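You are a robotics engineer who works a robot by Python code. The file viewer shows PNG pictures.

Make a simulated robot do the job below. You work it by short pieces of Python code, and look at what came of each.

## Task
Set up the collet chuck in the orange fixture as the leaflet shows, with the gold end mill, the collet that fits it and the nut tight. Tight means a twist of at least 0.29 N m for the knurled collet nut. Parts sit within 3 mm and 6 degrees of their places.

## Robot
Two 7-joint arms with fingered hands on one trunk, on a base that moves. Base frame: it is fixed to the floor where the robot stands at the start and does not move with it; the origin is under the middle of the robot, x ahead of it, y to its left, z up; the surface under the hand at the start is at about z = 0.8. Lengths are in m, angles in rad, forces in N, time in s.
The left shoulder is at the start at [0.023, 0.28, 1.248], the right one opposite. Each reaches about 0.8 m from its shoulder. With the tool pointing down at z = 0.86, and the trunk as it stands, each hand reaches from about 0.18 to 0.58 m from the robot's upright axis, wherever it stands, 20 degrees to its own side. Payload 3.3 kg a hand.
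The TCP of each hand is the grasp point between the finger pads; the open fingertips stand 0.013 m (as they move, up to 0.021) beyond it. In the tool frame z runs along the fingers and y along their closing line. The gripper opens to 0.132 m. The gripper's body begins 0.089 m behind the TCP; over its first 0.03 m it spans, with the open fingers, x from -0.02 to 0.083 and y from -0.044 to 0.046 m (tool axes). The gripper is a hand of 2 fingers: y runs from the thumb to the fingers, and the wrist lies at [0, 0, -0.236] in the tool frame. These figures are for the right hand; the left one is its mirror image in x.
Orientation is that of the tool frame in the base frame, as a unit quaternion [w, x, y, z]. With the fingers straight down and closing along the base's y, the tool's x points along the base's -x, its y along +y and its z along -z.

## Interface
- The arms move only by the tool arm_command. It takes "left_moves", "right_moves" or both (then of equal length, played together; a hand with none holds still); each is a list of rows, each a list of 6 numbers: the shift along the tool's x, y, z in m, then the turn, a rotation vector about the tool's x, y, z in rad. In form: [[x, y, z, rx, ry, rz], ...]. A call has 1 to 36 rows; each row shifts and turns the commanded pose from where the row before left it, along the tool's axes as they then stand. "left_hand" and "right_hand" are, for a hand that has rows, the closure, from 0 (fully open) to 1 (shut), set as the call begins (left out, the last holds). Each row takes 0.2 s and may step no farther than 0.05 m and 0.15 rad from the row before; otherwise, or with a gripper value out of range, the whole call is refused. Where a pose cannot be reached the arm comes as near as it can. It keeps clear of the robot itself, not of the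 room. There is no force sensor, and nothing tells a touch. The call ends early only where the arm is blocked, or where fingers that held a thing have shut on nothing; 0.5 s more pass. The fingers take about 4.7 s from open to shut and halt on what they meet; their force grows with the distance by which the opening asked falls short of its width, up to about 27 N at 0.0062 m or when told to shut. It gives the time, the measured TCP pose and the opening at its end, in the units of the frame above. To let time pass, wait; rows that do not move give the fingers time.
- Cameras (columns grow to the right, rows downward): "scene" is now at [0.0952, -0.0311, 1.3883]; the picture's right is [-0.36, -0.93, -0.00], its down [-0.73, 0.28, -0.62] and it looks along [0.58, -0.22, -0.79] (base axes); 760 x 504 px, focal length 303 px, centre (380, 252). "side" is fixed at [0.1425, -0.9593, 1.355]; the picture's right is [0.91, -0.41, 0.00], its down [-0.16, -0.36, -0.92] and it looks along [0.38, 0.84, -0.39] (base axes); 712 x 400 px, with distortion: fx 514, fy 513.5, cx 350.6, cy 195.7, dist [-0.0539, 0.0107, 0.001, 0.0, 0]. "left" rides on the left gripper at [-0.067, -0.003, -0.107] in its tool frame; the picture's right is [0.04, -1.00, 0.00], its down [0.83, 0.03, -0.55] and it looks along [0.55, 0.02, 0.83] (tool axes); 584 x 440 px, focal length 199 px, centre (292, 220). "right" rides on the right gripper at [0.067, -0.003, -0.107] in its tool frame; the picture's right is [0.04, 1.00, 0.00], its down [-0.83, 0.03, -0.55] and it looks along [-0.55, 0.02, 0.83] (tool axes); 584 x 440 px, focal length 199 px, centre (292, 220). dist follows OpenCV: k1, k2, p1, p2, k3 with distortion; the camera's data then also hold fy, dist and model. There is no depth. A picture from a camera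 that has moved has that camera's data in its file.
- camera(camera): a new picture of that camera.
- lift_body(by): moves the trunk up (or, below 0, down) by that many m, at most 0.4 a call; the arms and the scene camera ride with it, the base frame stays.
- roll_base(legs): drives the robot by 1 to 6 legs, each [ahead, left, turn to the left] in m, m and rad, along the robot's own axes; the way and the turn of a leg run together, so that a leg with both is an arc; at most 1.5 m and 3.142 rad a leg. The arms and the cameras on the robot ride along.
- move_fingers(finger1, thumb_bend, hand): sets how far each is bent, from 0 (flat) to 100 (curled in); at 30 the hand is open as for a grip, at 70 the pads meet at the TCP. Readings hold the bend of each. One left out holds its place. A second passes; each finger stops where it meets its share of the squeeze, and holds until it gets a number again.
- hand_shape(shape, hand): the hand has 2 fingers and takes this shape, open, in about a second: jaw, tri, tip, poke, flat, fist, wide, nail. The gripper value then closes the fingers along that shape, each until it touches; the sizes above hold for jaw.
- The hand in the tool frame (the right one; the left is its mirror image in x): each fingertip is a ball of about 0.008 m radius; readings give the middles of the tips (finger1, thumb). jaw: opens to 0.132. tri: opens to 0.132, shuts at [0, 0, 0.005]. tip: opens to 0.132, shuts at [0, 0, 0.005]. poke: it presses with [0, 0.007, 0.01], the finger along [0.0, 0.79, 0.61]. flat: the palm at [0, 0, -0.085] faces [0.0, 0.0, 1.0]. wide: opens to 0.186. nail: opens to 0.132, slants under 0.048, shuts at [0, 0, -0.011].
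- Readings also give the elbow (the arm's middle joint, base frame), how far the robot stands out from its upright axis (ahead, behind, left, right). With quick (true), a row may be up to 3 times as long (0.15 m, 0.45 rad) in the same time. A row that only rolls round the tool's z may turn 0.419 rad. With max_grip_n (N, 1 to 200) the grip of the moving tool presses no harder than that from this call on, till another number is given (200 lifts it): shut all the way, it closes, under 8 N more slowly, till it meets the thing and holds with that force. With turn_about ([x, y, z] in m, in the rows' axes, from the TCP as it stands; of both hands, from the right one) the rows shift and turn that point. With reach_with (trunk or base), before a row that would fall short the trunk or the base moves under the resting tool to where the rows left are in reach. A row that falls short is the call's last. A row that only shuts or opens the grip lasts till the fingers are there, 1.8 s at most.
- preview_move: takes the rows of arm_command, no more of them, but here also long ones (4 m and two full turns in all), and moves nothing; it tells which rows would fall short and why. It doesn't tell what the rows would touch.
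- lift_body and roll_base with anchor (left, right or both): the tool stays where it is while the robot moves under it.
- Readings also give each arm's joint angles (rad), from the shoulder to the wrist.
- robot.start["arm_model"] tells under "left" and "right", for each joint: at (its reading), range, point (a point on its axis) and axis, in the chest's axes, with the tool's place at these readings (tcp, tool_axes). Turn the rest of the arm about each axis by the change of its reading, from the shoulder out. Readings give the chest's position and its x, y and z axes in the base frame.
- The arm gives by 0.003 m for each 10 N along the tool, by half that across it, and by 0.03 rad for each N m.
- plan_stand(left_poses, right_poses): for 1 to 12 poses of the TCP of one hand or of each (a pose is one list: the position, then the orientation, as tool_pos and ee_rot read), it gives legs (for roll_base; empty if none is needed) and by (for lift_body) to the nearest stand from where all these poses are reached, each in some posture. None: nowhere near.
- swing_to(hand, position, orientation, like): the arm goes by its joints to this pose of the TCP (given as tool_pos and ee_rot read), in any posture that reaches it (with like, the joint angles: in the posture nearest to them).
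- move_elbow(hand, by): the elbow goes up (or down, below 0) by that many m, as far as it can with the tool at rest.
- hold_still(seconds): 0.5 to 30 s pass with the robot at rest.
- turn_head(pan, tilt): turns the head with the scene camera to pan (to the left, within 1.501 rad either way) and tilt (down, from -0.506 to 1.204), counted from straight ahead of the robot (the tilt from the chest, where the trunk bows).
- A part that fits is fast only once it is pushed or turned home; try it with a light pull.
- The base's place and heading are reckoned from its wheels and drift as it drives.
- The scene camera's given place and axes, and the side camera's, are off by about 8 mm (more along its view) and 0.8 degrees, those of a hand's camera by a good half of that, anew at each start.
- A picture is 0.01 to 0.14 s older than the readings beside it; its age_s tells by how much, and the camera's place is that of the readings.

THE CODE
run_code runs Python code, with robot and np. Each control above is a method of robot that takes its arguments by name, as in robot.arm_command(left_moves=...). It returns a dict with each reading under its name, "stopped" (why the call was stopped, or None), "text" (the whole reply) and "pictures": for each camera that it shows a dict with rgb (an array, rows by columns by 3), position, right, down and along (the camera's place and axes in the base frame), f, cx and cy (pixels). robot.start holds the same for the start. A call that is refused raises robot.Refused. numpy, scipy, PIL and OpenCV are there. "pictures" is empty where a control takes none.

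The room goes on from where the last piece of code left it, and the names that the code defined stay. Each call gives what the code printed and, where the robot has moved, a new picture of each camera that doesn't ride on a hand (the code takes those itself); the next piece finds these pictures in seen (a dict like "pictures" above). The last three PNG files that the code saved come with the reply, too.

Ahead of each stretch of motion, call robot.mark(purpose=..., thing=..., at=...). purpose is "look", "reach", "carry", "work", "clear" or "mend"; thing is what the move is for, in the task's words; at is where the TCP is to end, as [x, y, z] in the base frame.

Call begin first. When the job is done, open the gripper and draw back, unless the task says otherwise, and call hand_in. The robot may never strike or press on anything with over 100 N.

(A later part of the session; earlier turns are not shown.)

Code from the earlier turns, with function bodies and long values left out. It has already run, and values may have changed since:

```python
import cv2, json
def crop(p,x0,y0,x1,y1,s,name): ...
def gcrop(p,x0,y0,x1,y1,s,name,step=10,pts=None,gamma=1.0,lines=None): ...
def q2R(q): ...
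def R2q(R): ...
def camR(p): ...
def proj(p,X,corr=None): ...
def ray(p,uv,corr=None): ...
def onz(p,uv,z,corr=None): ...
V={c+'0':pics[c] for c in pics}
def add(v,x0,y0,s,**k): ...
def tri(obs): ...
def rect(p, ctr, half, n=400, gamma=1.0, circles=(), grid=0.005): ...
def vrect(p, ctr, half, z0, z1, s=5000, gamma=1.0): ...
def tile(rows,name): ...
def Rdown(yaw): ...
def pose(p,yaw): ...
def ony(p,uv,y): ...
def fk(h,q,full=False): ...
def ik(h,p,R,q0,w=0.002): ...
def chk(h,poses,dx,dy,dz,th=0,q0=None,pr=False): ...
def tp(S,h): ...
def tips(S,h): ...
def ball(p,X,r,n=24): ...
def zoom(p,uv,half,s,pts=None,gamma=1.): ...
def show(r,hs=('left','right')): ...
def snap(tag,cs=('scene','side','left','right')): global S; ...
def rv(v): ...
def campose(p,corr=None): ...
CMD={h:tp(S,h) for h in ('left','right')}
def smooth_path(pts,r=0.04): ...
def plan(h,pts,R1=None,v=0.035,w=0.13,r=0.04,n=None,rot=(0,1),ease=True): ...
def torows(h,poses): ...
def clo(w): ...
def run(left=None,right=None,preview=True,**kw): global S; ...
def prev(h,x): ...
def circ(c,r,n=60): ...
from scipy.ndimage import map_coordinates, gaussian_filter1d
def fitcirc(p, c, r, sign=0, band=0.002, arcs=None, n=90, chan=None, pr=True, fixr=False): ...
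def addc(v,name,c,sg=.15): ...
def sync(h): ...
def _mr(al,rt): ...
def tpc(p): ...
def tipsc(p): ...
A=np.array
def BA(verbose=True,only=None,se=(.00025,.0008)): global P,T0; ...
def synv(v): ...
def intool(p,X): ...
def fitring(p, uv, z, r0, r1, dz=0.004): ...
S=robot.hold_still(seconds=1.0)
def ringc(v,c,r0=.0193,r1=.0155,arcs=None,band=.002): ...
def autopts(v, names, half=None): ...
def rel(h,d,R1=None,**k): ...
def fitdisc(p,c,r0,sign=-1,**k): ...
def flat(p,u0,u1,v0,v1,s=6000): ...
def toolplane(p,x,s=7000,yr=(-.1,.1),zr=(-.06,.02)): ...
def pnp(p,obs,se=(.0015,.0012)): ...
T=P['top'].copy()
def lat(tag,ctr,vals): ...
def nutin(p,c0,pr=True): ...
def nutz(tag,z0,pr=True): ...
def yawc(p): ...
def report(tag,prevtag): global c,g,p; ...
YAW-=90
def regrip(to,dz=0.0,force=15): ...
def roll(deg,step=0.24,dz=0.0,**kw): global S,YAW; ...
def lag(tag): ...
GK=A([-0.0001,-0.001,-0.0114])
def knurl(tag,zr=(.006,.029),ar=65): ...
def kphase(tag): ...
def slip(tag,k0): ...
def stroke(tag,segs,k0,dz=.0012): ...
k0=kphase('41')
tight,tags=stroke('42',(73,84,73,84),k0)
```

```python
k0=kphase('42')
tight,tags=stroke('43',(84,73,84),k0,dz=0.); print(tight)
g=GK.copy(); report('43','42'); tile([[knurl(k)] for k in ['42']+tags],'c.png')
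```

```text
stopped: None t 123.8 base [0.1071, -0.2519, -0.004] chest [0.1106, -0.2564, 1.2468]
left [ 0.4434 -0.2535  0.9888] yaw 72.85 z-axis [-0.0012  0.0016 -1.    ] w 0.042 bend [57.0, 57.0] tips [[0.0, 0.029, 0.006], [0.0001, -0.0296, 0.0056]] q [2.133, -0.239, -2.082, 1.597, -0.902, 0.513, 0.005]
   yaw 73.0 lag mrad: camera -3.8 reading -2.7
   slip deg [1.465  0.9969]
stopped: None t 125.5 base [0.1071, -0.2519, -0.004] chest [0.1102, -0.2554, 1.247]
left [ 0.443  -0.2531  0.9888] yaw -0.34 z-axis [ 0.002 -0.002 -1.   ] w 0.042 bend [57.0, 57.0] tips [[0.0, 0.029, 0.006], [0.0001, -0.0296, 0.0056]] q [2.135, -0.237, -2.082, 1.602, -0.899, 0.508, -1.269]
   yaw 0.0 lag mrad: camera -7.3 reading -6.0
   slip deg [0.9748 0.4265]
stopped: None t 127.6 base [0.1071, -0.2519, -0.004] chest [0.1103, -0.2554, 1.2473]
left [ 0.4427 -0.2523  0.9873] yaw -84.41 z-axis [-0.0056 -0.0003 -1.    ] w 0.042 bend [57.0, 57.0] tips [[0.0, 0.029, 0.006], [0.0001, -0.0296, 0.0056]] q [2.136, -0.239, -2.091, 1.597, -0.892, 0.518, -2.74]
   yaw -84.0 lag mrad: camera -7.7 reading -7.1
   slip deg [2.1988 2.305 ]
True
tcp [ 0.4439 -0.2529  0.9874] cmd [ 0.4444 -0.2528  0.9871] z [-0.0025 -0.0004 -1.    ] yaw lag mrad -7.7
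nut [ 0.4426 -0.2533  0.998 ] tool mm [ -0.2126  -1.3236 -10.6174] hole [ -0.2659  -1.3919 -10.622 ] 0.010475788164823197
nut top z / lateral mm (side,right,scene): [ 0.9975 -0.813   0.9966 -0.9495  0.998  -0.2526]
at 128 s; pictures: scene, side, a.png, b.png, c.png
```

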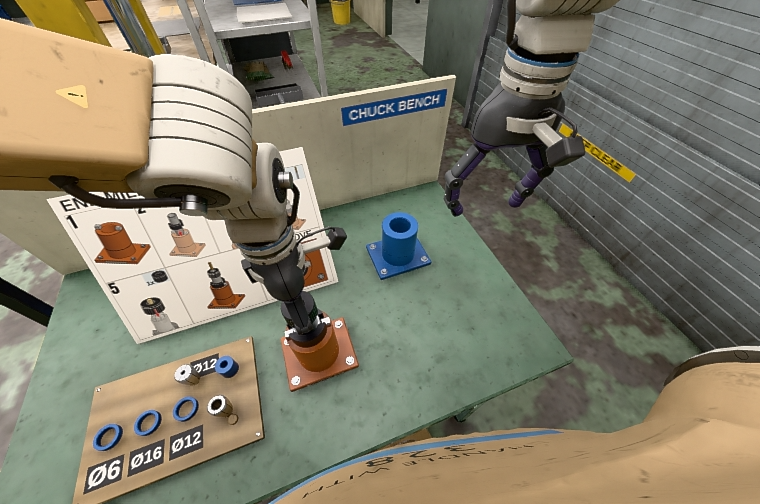

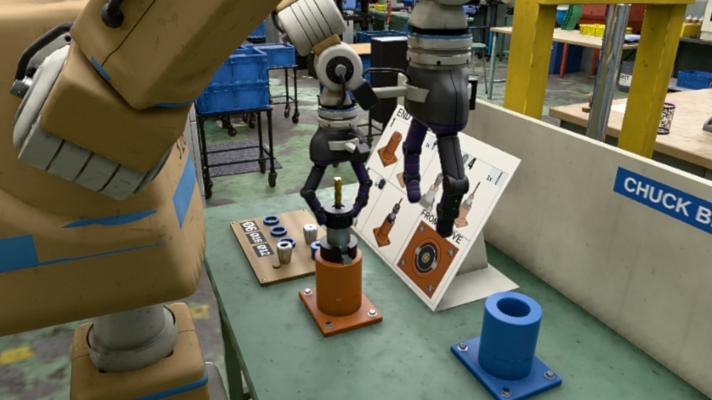

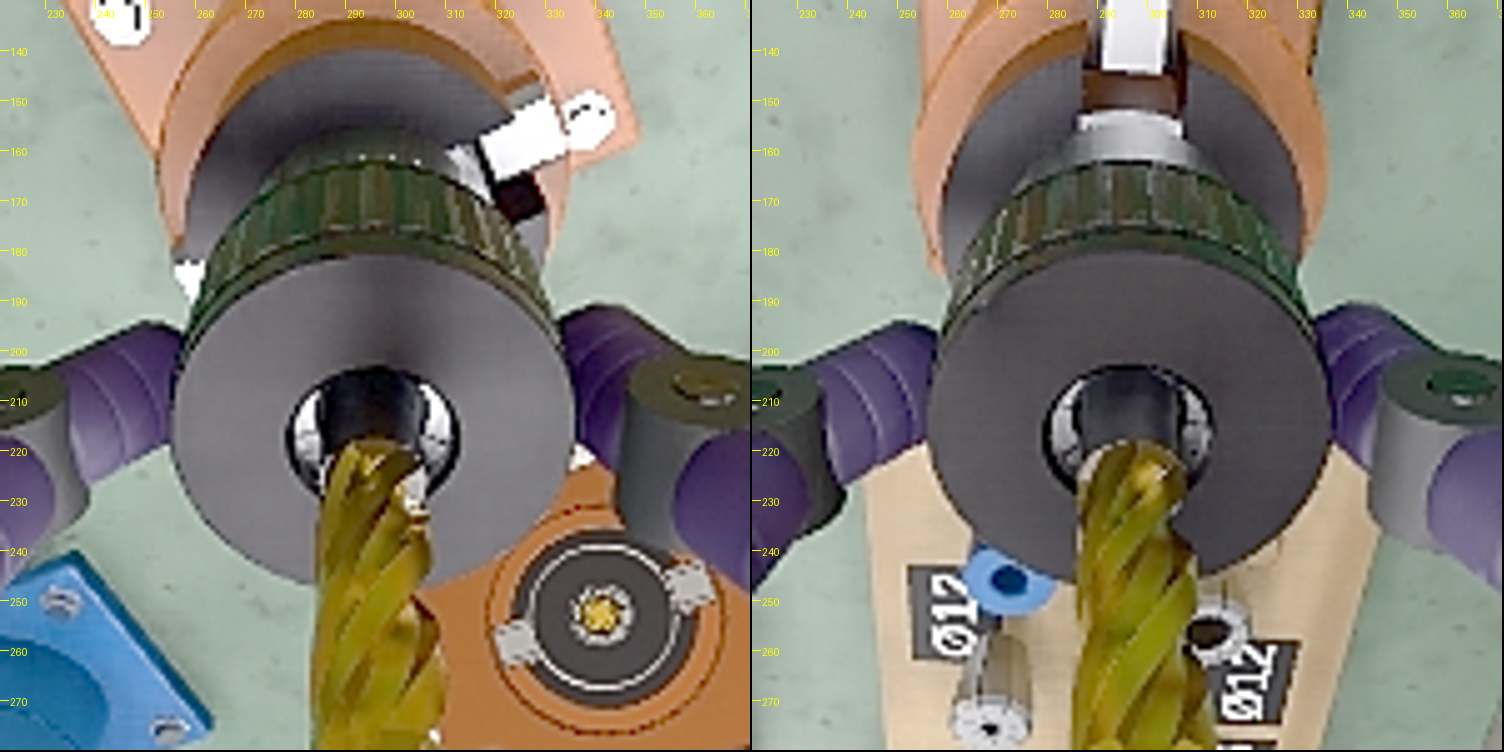

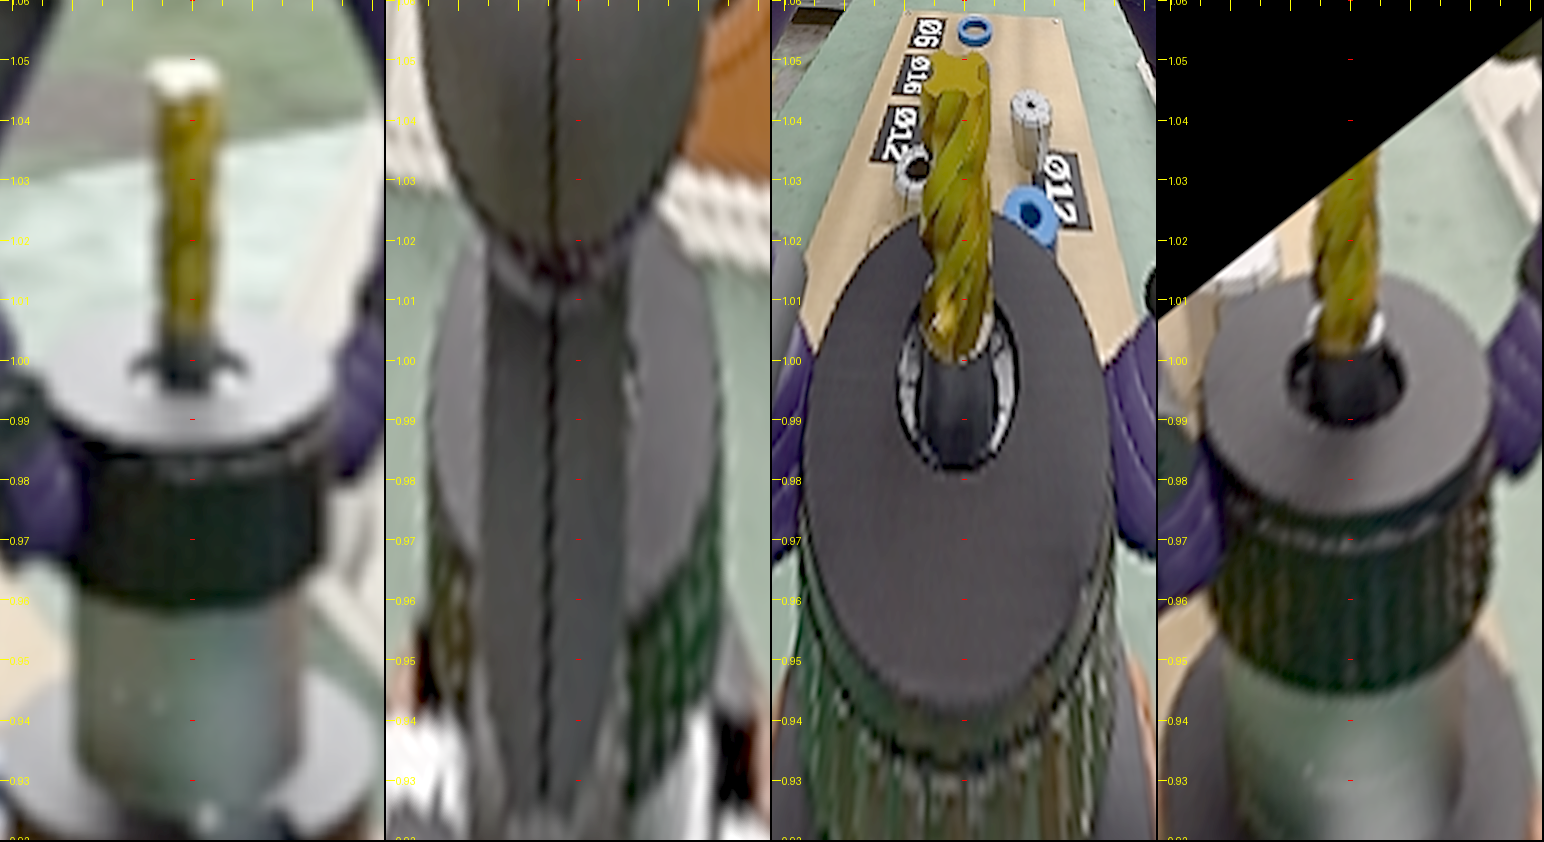

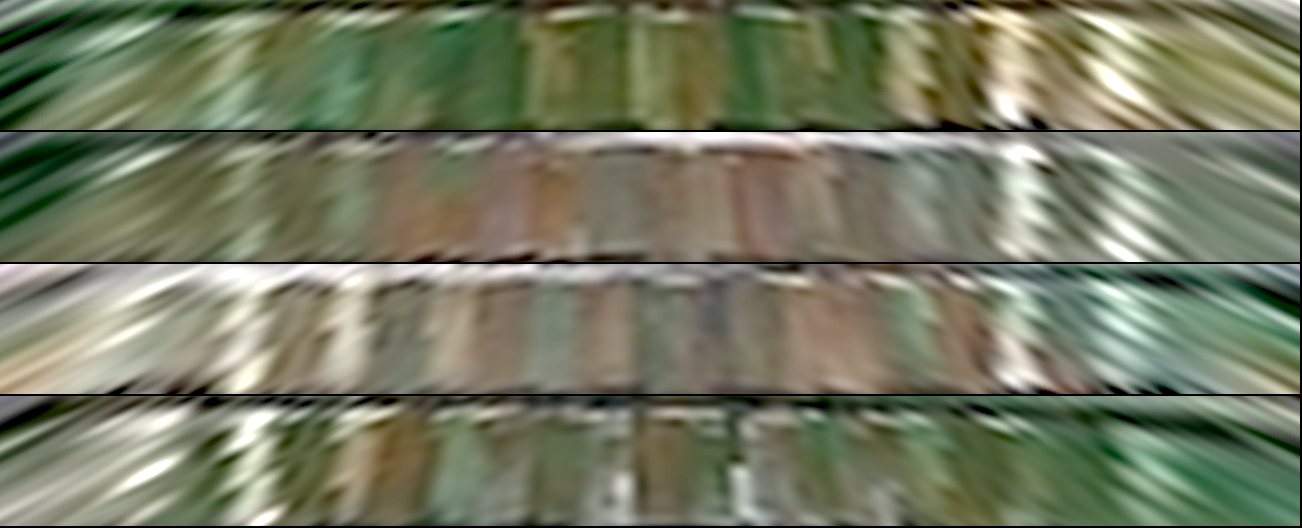

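```python
def stroke(tag,segs,k0,dz=.0012):
    tags=[]
    for i,sg in enumerate(segs):
        roll(sg,dz=dz if i==0 else 0.); tg=tag+'_%d'%i; tags.append(tg)
        l=lag(tg); sl=slip(tg,k0); print('   slip deg',sl)
        if l>5 or S['stopped']: return True,tags
    return False,tags
regrip(230,dz=0.0); snap('44'); k0=kphase('44')
tight,tags=stroke('45',(107,107,100),k0); print(tight)
g=GK.copy(); report('45','44'); tile([[knurl(k)] for k in ['44']+tags],'c.png')
```

```text
left rows 2 err mm [-0.4  0.1  1.5] rot mrad [-0.148   2.8234 -4.3088]
stopped: None t 128.7 base [0.1071, -0.2519, -0.004] chest [0.1106, -0.2552, 1.2473]
left [ 0.444  -0.2527  0.9886] yaw -84.25 z-axis [-0.0028 -0.0001 -1.    ] w 0.0596 bend [52.0, 52.0] tips [[-0.0007, 0.0383, 0.0054], [-0.0004, -0.0392, 0.0051]] q [2.138, -0.239, -2.091, 1.597, -0.892, 0.518, -2.735]
stopped: None t 132.3 base [0.1071, -0.2519, -0.004] chest [0.1111, -0.2561, 1.2472]
left [ 0.4436 -0.2518  0.9876] yaw -129.95 z-axis [ 0.001   0.0027 -1.    ] w 0.0597 bend [52.0, 52.0] tips [[-0.0007, 0.0383, 0.0054], [-0.0004, -0.0392, 0.0051]] q [1.937, -0.185, -1.831, 1.518, -1.262, 0.358, 2.588]
left rows 6 err mm [-1.1  1.3  0.1] rot mrad [ 0.8456 -1.8135 -5.3335]
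stopped: None t 134.4 base [0.1071, -0.2519, -0.004] chest [0.1109, -0.2559, 1.2472]
left [ 0.4433 -0.2515  0.9872] yaw -130.31 z-axis [ 0.0018  0.0008 -1.    ] w 0.043 bend [57.0, 57.0] tips [[0.0007, 0.0306, 0.0051], [-0.0001, -0.0304, 0.0047]] q [1.936, -0.185, -1.833, 1.518, -1.262, 0.358, 2.581]
stopped: None t 136.8 base [0.1071, -0.2519, -0.004] chest [0.1105, -0.2559, 1.2481]
left [ 0.4431 -0.2533  0.9873] yaw 122.61 z-axis [ 0.0018 -0.001  -1.    ] w 0.0426 bend [57.0, 57.0] tips [[0.0007, 0.0306, 0.0051], [-0.0001, -0.0304, 0.0047]] q [2.124, -0.237, -2.075, 1.59, -0.92, 0.506, 0.864]
   yaw 123.0 lag mrad: camera -6.9 reading -6.7
   slip deg [-1.4478 -2.2333]
stopped: None t 138.9 base [0.1071, -0.2519, -0.004] chest [0.1105, -0.256, 1.2479]
left [ 0.4428 -0.253   0.9881] yaw 15.63 z-axis [-0.002  -0.0003 -1.    ] w 0.0425 bend [57.0, 57.0] tips [[0.0007, 0.0306, 0.0051], [-0.0001, -0.0304, 0.0047]] q [2.129, -0.239, -2.084, 1.593, -0.902, 0.511, -0.995]
   yaw 16.0 lag mrad: camera -6.3 reading -6.5
   slip deg [-1.0195 -3.0972]
stopped: None t 141.1 base [0.1071, -0.2519, -0.004] chest [0.1101, -0.2583, 1.2481]
left [ 0.4429 -0.2587  0.9884] yaw -83.67 z-axis [ 0.0061 -0.0082 -0.9999] w 0.0404 bend [58.0, 58.0] tips [[0.0001, 0.0278, 0.0054], [0.0006, -0.0292, 0.0051]] q [2.131, -0.237, -2.08, 1.599, -0.895, 0.501, -2.724]
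   yaw -84.0 lag mrad: camera 4.4 reading 5.7
   slip deg [1.0297 1.2731]
False
tcp [ 0.4453 -0.2574  0.9886] cmd [ 0.4444 -0.2528  0.9859] z [ 0.007  -0.0103 -0.9999] yaw lag mrad 4.4
nut [ 0.4428 -0.2545  0.9969] tool mm [ 3.0021 -2.0914 -8.3082] hole [ 3.3222 -1.606  -7.2954] 0.0101576470917221
nut top z / lateral mm (side,right,scene): [ 0.9996 -2.517   1.0024 -1.8735  0.9946 -0.4861]
at 141 s; pictures: scene, side, a.png, b.png, c.png
```

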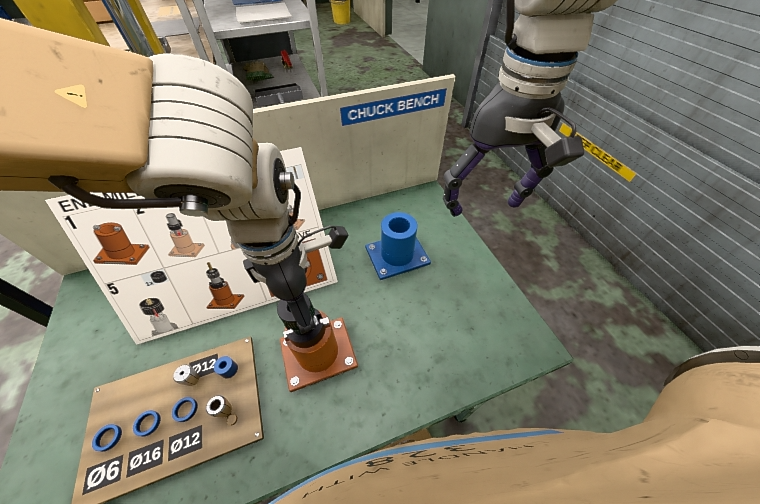

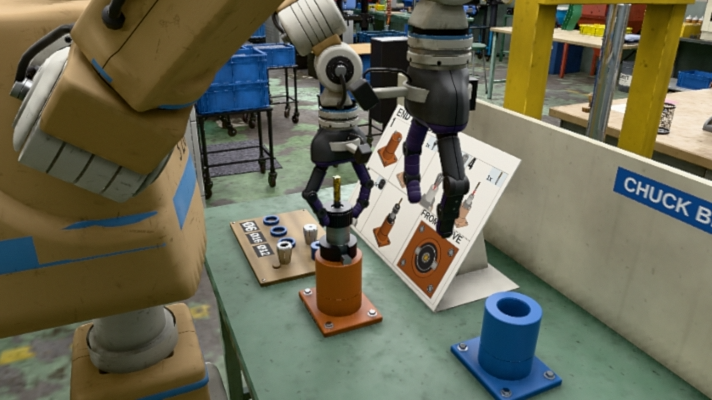

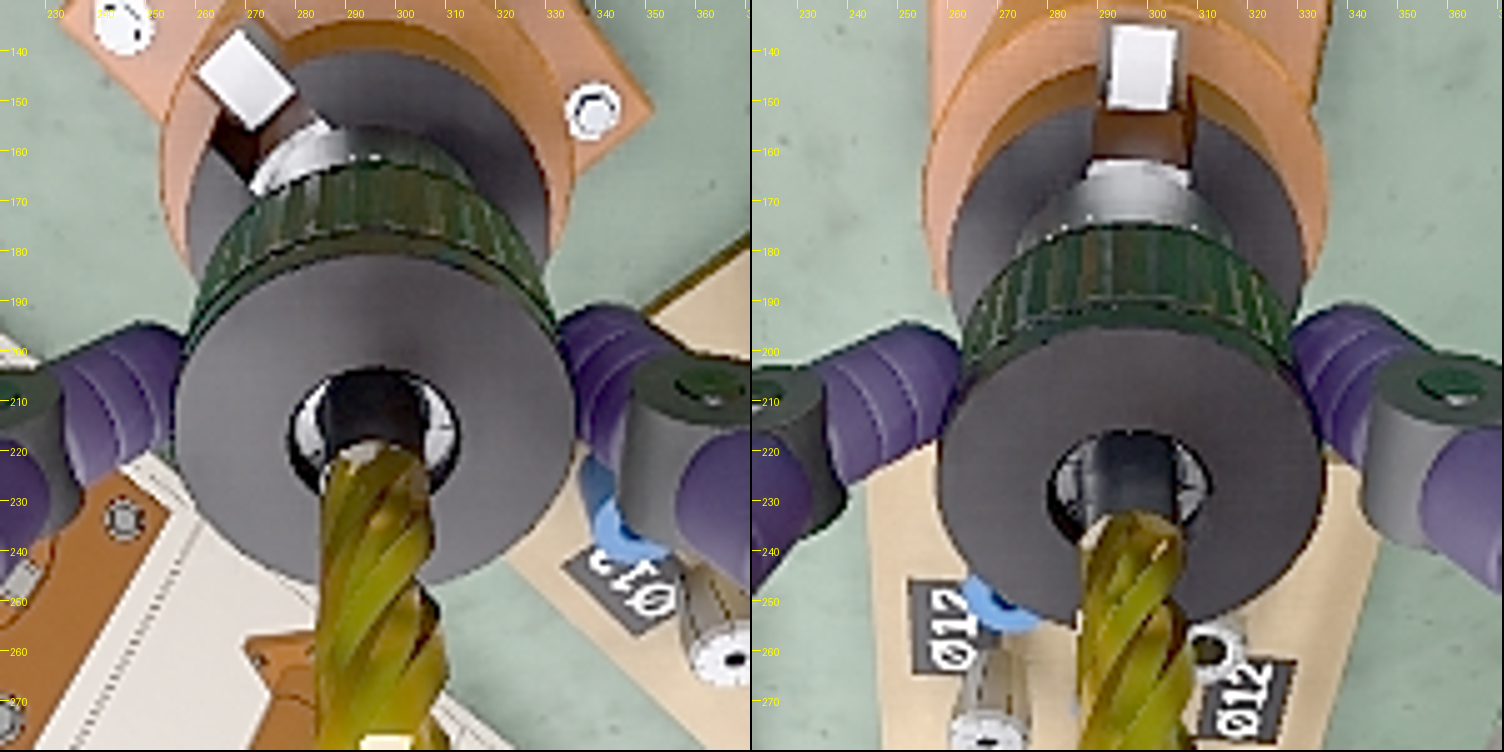

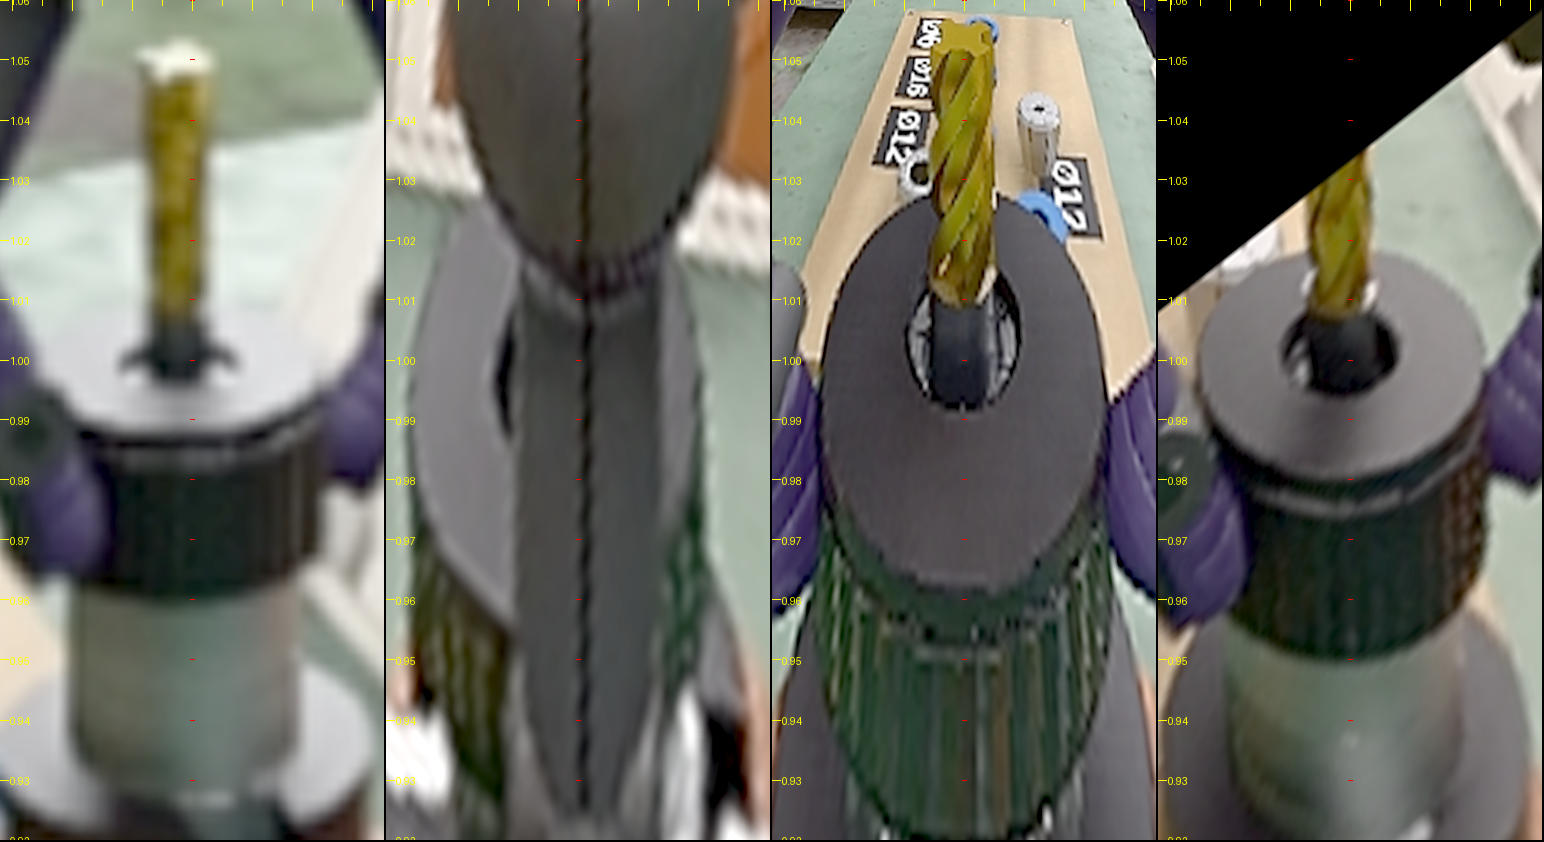

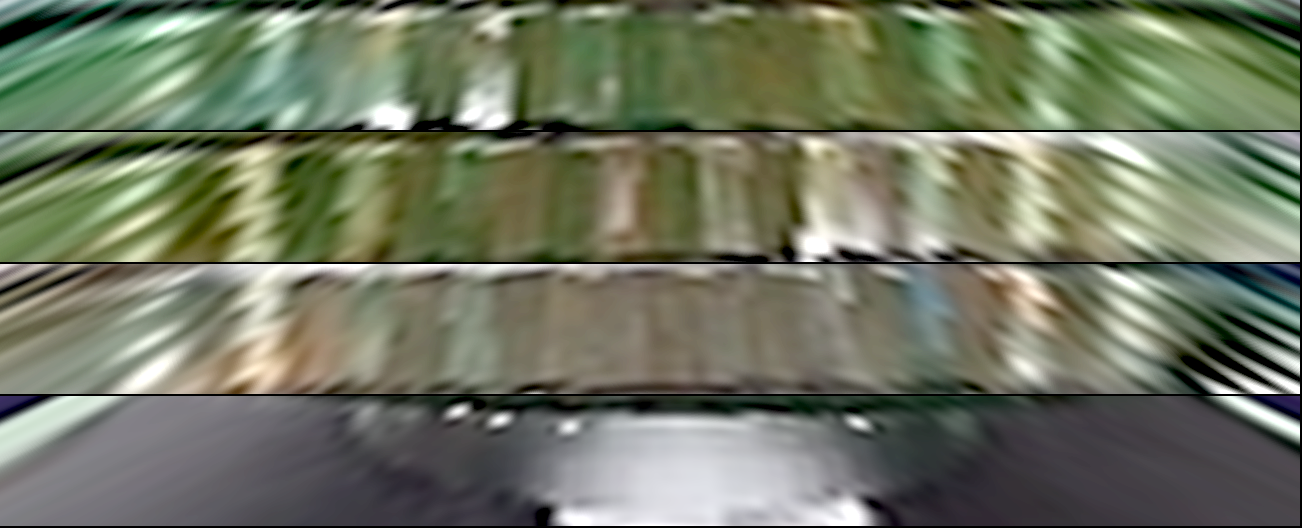

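```python
run(left=[CMD['left']]*3,left_hand=clo(0.060))
g=GK.copy(); report('46','45')
tile([[vrect(V[v],T,.045,.88,1.06,4500,.6) for v in ['side43','side46','right43','right46']]],'c.png')
```

```text
left rows 3 err mm [-0.7 -0.4  1.9] rot mrad [-1.1898 -4.3091 -4.3088]
stopped: None t 142.4 base [0.1071, -0.2519, -0.004] chest [0.1109, -0.2561, 1.2475]
left [ 0.4437 -0.2532  0.9878] yaw -84.25 z-axis [ 0.0043 -0.0012 -1.    ] w 0.0603 bend [52.0, 51.0] tips [[0.0005, 0.0375, 0.0048], [0.0, -0.0385, 0.0037]] q [2.135, -0.239, -2.086, 1.6, -0.899, 0.506, -2.733]
tcp [ 0.4442 -0.2528  0.9871] cmd [ 0.4444 -0.2528  0.9859] z [ 0.0062 -0.0008 -1.    ] yaw lag mrad -3.7
nut [ 0.4425 -0.2527  0.9974] tool mm [  0.3083  -1.609  -10.2772] hole [  0.3136  -1.6606 -10.2366] 0.010468352284513562
nut top z / lateral mm (side,right,scene): [ 0.9968 -0.8117  0.9987 -0.2025  0.9969 -1.055 ]
at 142 s; pictures: scene, side, a.png, b.png, c.png
```

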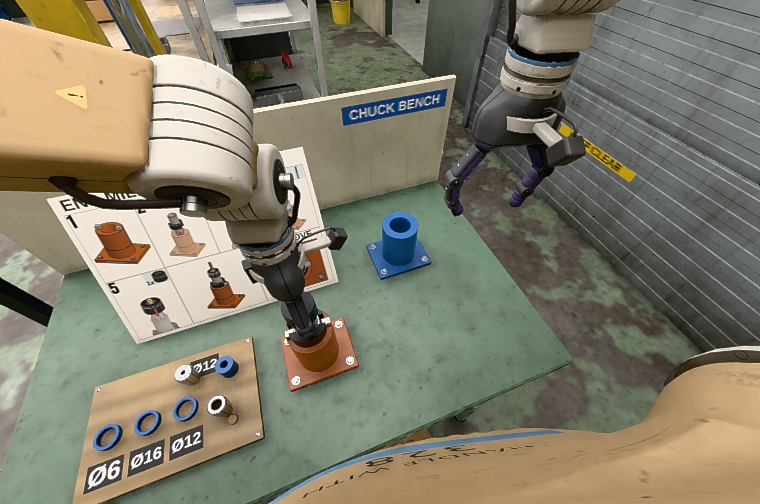

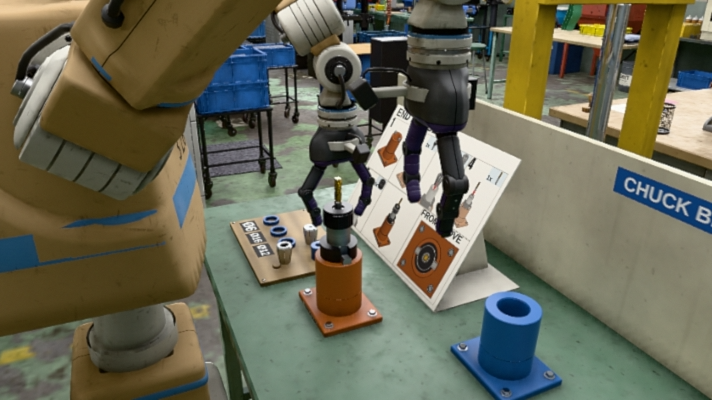

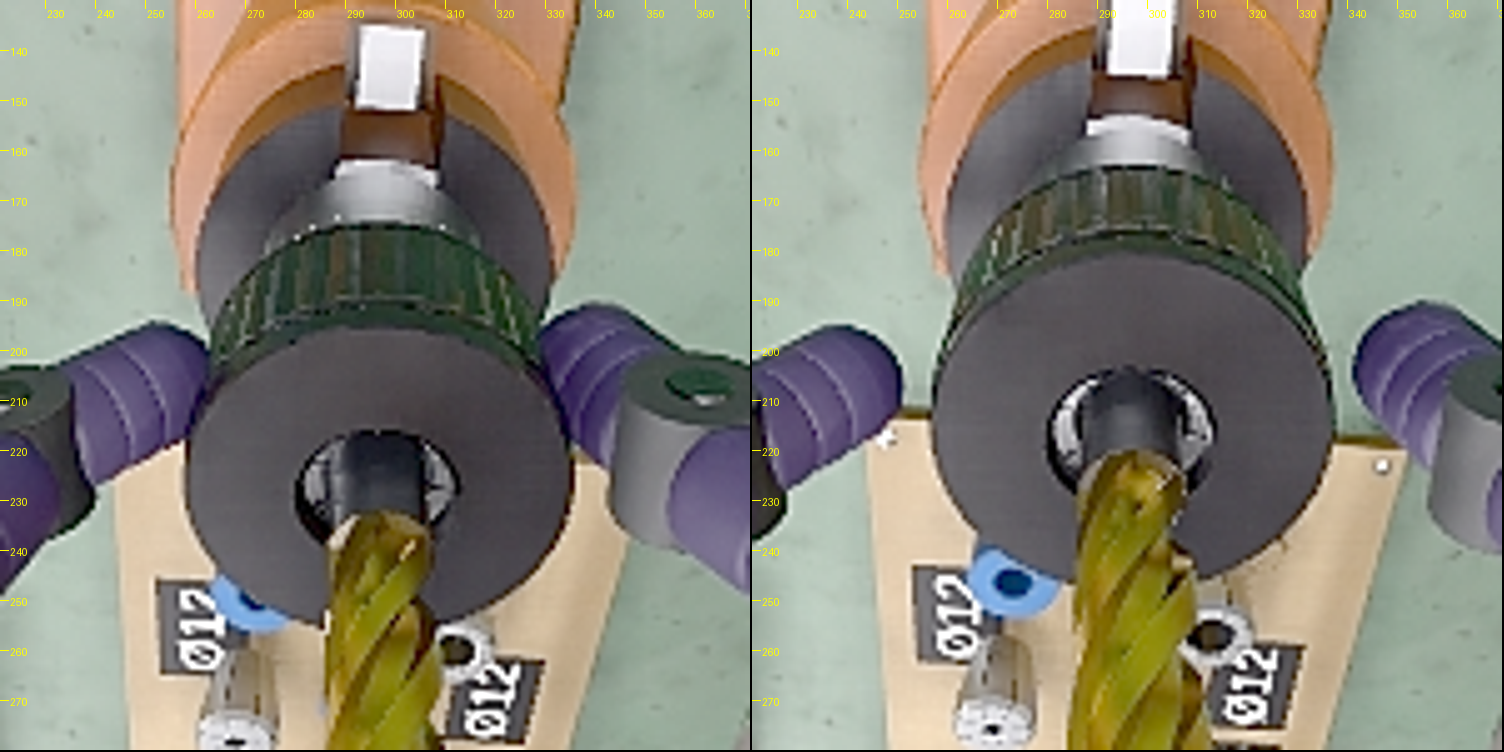

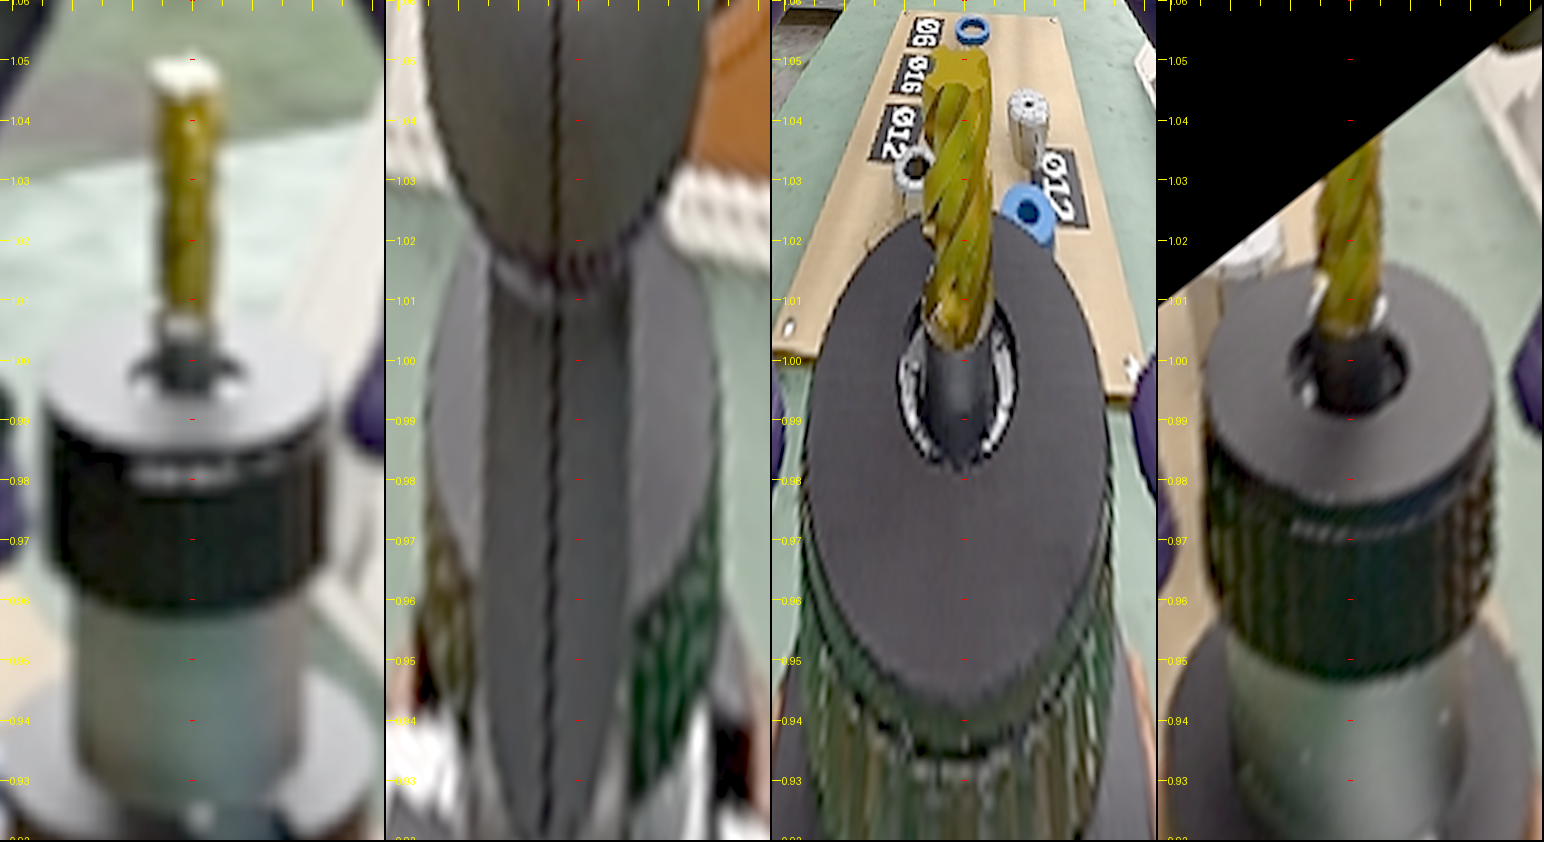

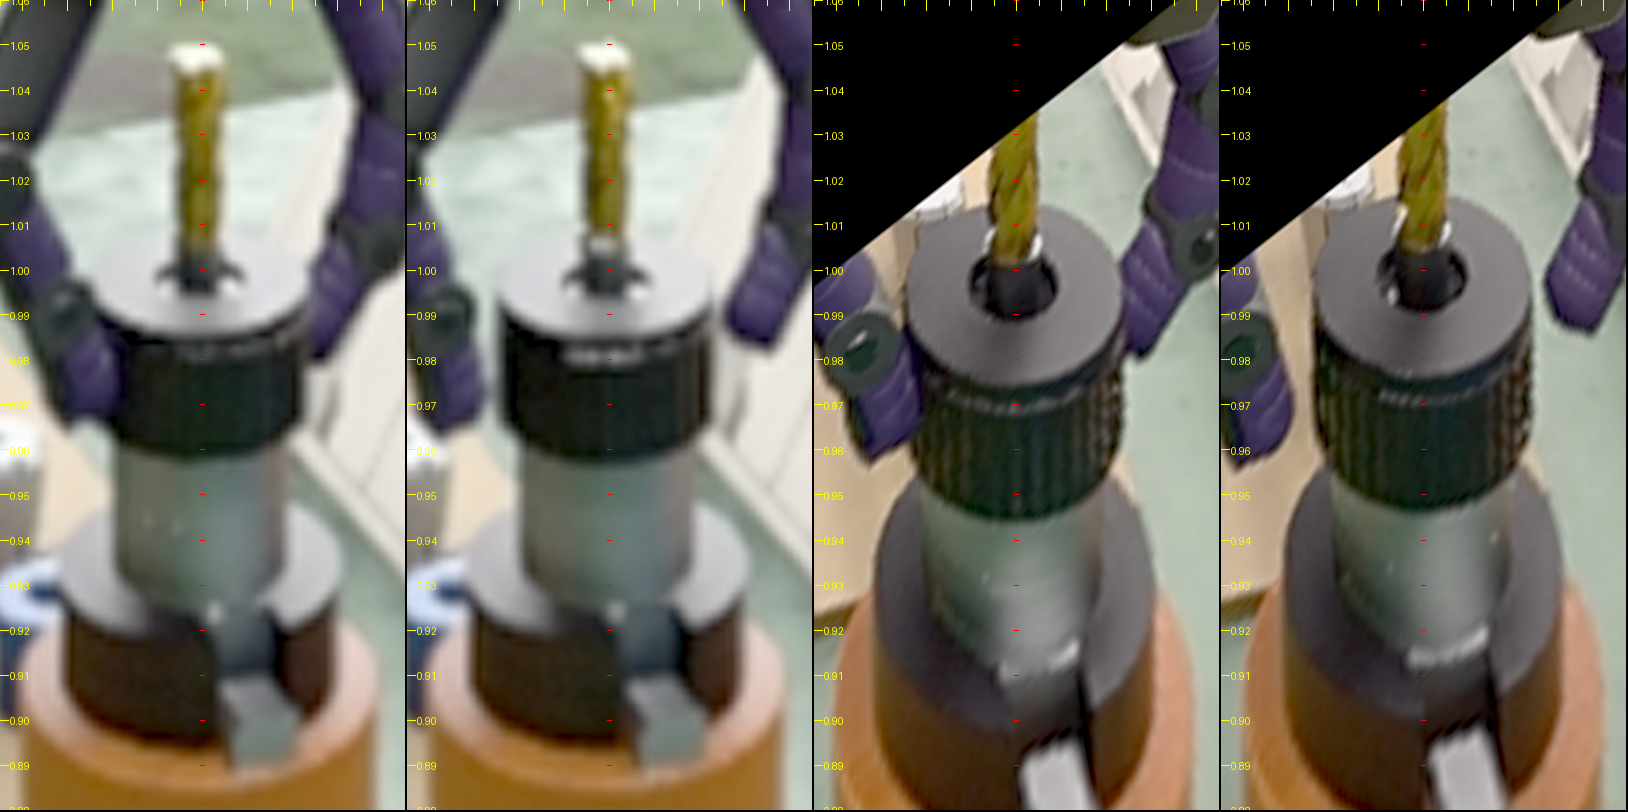

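```python
robot.mark(purpose='work',thing='knurled collet nut: tighten it',at=[float(T[0]),float(T[1]),0.987])
roll(-44,step=.3)
run(left=[CMD['left']]*9,left_hand=1.0,max_grip_n=26)
def state(tag):
    l=lag(tag); q=V['left'+tag]; t,R=tpc(q); cc,r=fitcirc(q,t+R@A([0,-.001,-.0105]),.0241,0,band=.003,pr=False,fixr=True)
    m=intool(q,cc)*1e3; print('   nut in tool mm',m,'knurl phase',kphase(tag)); return l,m
l0,m0=state('47')
p0=CMD['left'][0]-[0,0,.0015]
YAW-=2; run(left=[(p0,Rdown(YAW+1)),(p0,Rdown(YAW))]); state('48')
YAW-=2; run(left=[(p0,Rdown(YAW+1)),(p0,Rdown(YAW))]); state('49')
tile([[zoom(V['left'+v],(296,195),62,4,gamma=.6) for v in ['47','48','49']]],'a.png')
tile([[knurl(k)] for k in ['47','48','49']],'c.png')
```

```text
stopped: None t 143.8 base [0.1071, -0.2519, -0.004] chest [0.1109, -0.2562, 1.2475]
left [ 0.4431 -0.2533  0.9864] yaw -40.24 z-axis [ 0.0007  0.0019 -1.    ] w 0.0602 bend [52.0, 51.0] tips [[0.0005, 0.0375, 0.0048], [0.0, -0.0385, 0.0037]] q [2.046, -0.213, -1.974, 1.56, -1.068, 0.45, -2.047]
left rows 9 err mm [-1.  -1.2 -0.1] rot mrad [ 3.0746 -3.2474 -4.1946]
stopped: None t 146.5 base [0.1071, -0.2519, -0.004] chest [0.111, -0.2563, 1.2475]
left [ 0.4434 -0.254   0.9858] yaw -40.24 z-axis [ 0.0033  0.0031 -1.    ] w 0.044 bend [57.0, 57.0] tips [[0.0002, 0.03, 0.0047], [-0.0003, -0.0289, 0.0034]] q [2.044, -0.215, -1.976, 1.559, -1.068, 0.449, -2.044]
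   yaw -40.0 lag mrad: camera -2.7 reading -4.2
   nut in tool mm [  2.1163  -0.8443 -10.5019] knurl phase [-3.9937  2.2823]
left rows 2 err mm [-1.1 -1.3  1. ] rot mrad [ 3.019  -3.3021  4.7242]
stopped: None t 147.1 base [0.1071, -0.2519, -0.004] chest [0.1109, -0.2566, 1.2475]
left [ 0.4433 -0.2541  0.9854] yaw -41.73 z-axis [ 0.0033  0.003  -1.    ] w 0.044 bend [57.0, 56.0] tips [[0.0002, 0.03, 0.0047], [-0.0003, -0.0289, 0.0034]] q [2.046, -0.215, -1.979, 1.56, -1.063, 0.45, -2.07]
   yaw -42.0 lag mrad: camera 4.2 reading 4.7
   nut in tool mm [ -0.4295  -0.5124 -10.4996] knurl phase [-5.065   1.0073]
left rows 2 err mm [-0.7 -1.7  1. ] rot mrad [ 1.1048 -2.6027  8.0459]
stopped: None t 147.8 base [0.1071, -0.2519, -0.004] chest [0.11, -0.2565, 1.2476]
left [ 0.4437 -0.2545  0.9854] yaw -43.54 z-axis [ 0.0026  0.0011 -1.    ] w 0.044 bend [57.0, 56.0] tips [[0.0002, 0.03, 0.0047], [-0.0003, -0.0289, 0.0034]] q [2.049, -0.216, -1.986, 1.559, -1.056, 0.456, -2.1]
   yaw -44.0 lag mrad: camera 8.0 reading 8.0
   nut in tool mm [  0.7814  -0.3673 -10.4969] knurl phase [ 4.855  -1.9256]
at 148 s; pictures: scene, side, a.png, c.png
```

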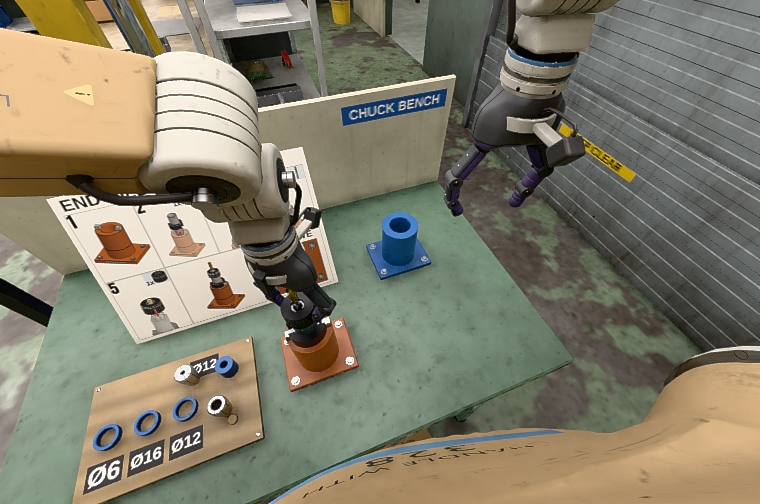

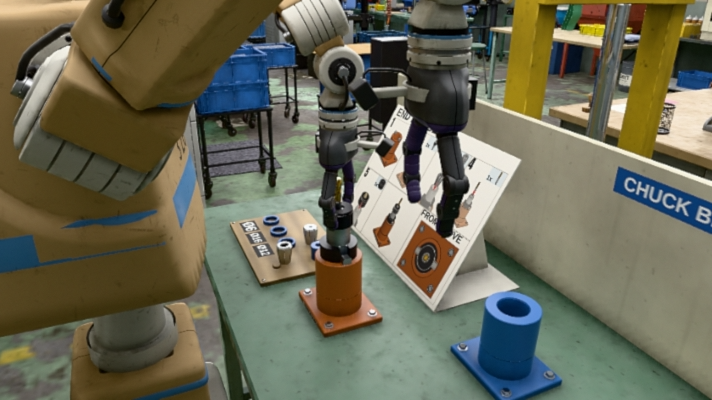

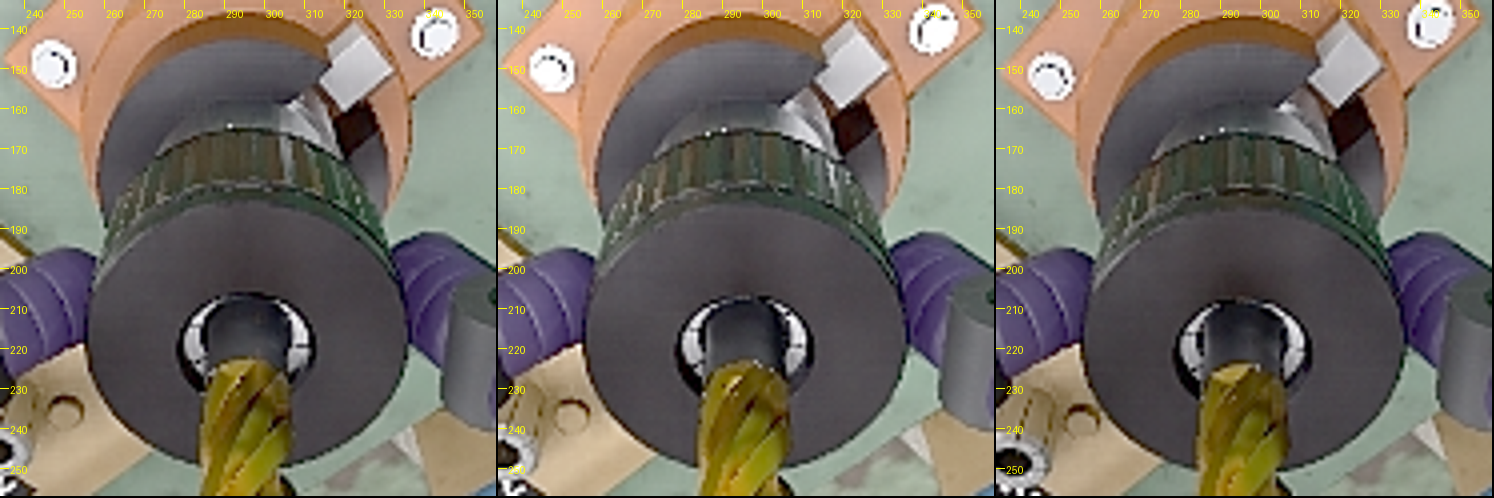

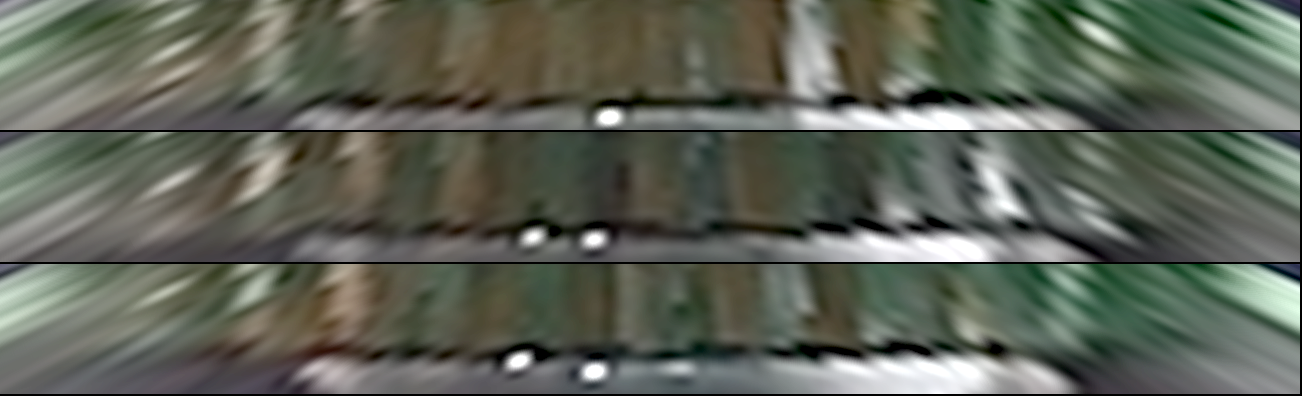

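```python
tg=[]
for i in range(3):
    YAW-=2; run(left=[(p0,Rdown(YAW+1)),(p0,Rdown(YAW))]); tg.append('50_%d'%i); l,m=state(tg[-1])
    if l>14 or abs(m[0])>4 or S['left_gripper_width']<0.0415: break
tile([[zoom(V['left'+v],(296,195),62,4,gamma=.6) for v in (['49']+tg)[-3:]]],'a.png')
tile([[knurl(k)] for k in ['47','48','49']+tg],'c.png')
```

```text
left rows 2 err mm [ 0.6 -0.8  1.4] rot mrad [ 1.8399 -0.781  15.1142]
stopped: None t 148.3 base [0.1071, -0.2519, -0.004] chest [0.1101, -0.2567, 1.2475]
left [ 0.445  -0.2536  0.9858] yaw -45.13 z-axis [ 0.0008  0.0018 -1.    ] w 0.0439 bend [57.0, 57.0] tips [[0.0002, 0.03, 0.0047], [-0.0003, -0.0289, 0.0034]] q [2.053, -0.218, -1.99, 1.557, -1.049, 0.459, -2.129]
   yaw -46.0 lag mrad: camera 13.2 reading 15.1
   nut in tool mm [  3.7157  -0.9118 -10.4937] knurl phase [3.6088 3.1869]
left rows 2 err mm [ 0.9 -1.2  1.4] rot mrad [-2.64   -1.0134  6.182 ]
stopped: None t 149.0 base [0.1071, -0.2519, -0.004] chest [0.1123, -0.2576, 1.2471]
left [ 0.4453 -0.254   0.9858] yaw -47.65 z-axis [ 0.001  -0.0026 -1.    ] w 0.0438 bend [57.0, 56.0] tips [[-0.0005, 0.0289, 0.0049], [-0.0003, -0.0289, 0.0034]] q [2.056, -0.215, -1.993, 1.566, -1.037, 0.457, -2.162]
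   yaw -48.0 lag mrad: camera 6.0 reading 6.2
   nut in tool mm [  0.9821  -0.4327 -10.5031] knurl phase [2.425  1.5712]
left rows 2 err mm [ 0.8 -2.   1.3] rot mrad [-4.3495 -4.5938 18.7473]
stopped: None t 149.6 base [0.1071, -0.2519, -0.004] chest [0.1125, -0.2578, 1.2471]
left [ 0.4452 -0.2548  0.9857] yaw -48.93 z-axis [ 0.0046 -0.0043 -1.    ] w 0.0435 bend [58.0, 56.0] tips [[-0.0005, 0.0289, 0.0049], [-0.0003, -0.0289, 0.0034]] q [2.059, -0.211, -1.995, 1.571, -1.03, 0.454, -2.183]
   yaw -50.0 lag mrad: camera 15.8 reading 18.7
   nut in tool mm [  4.5037  -1.0494 -10.5322] knurl phase [3.0627 0.508 ]
at 150 s; pictures: scene, side, a.png, c.png
```

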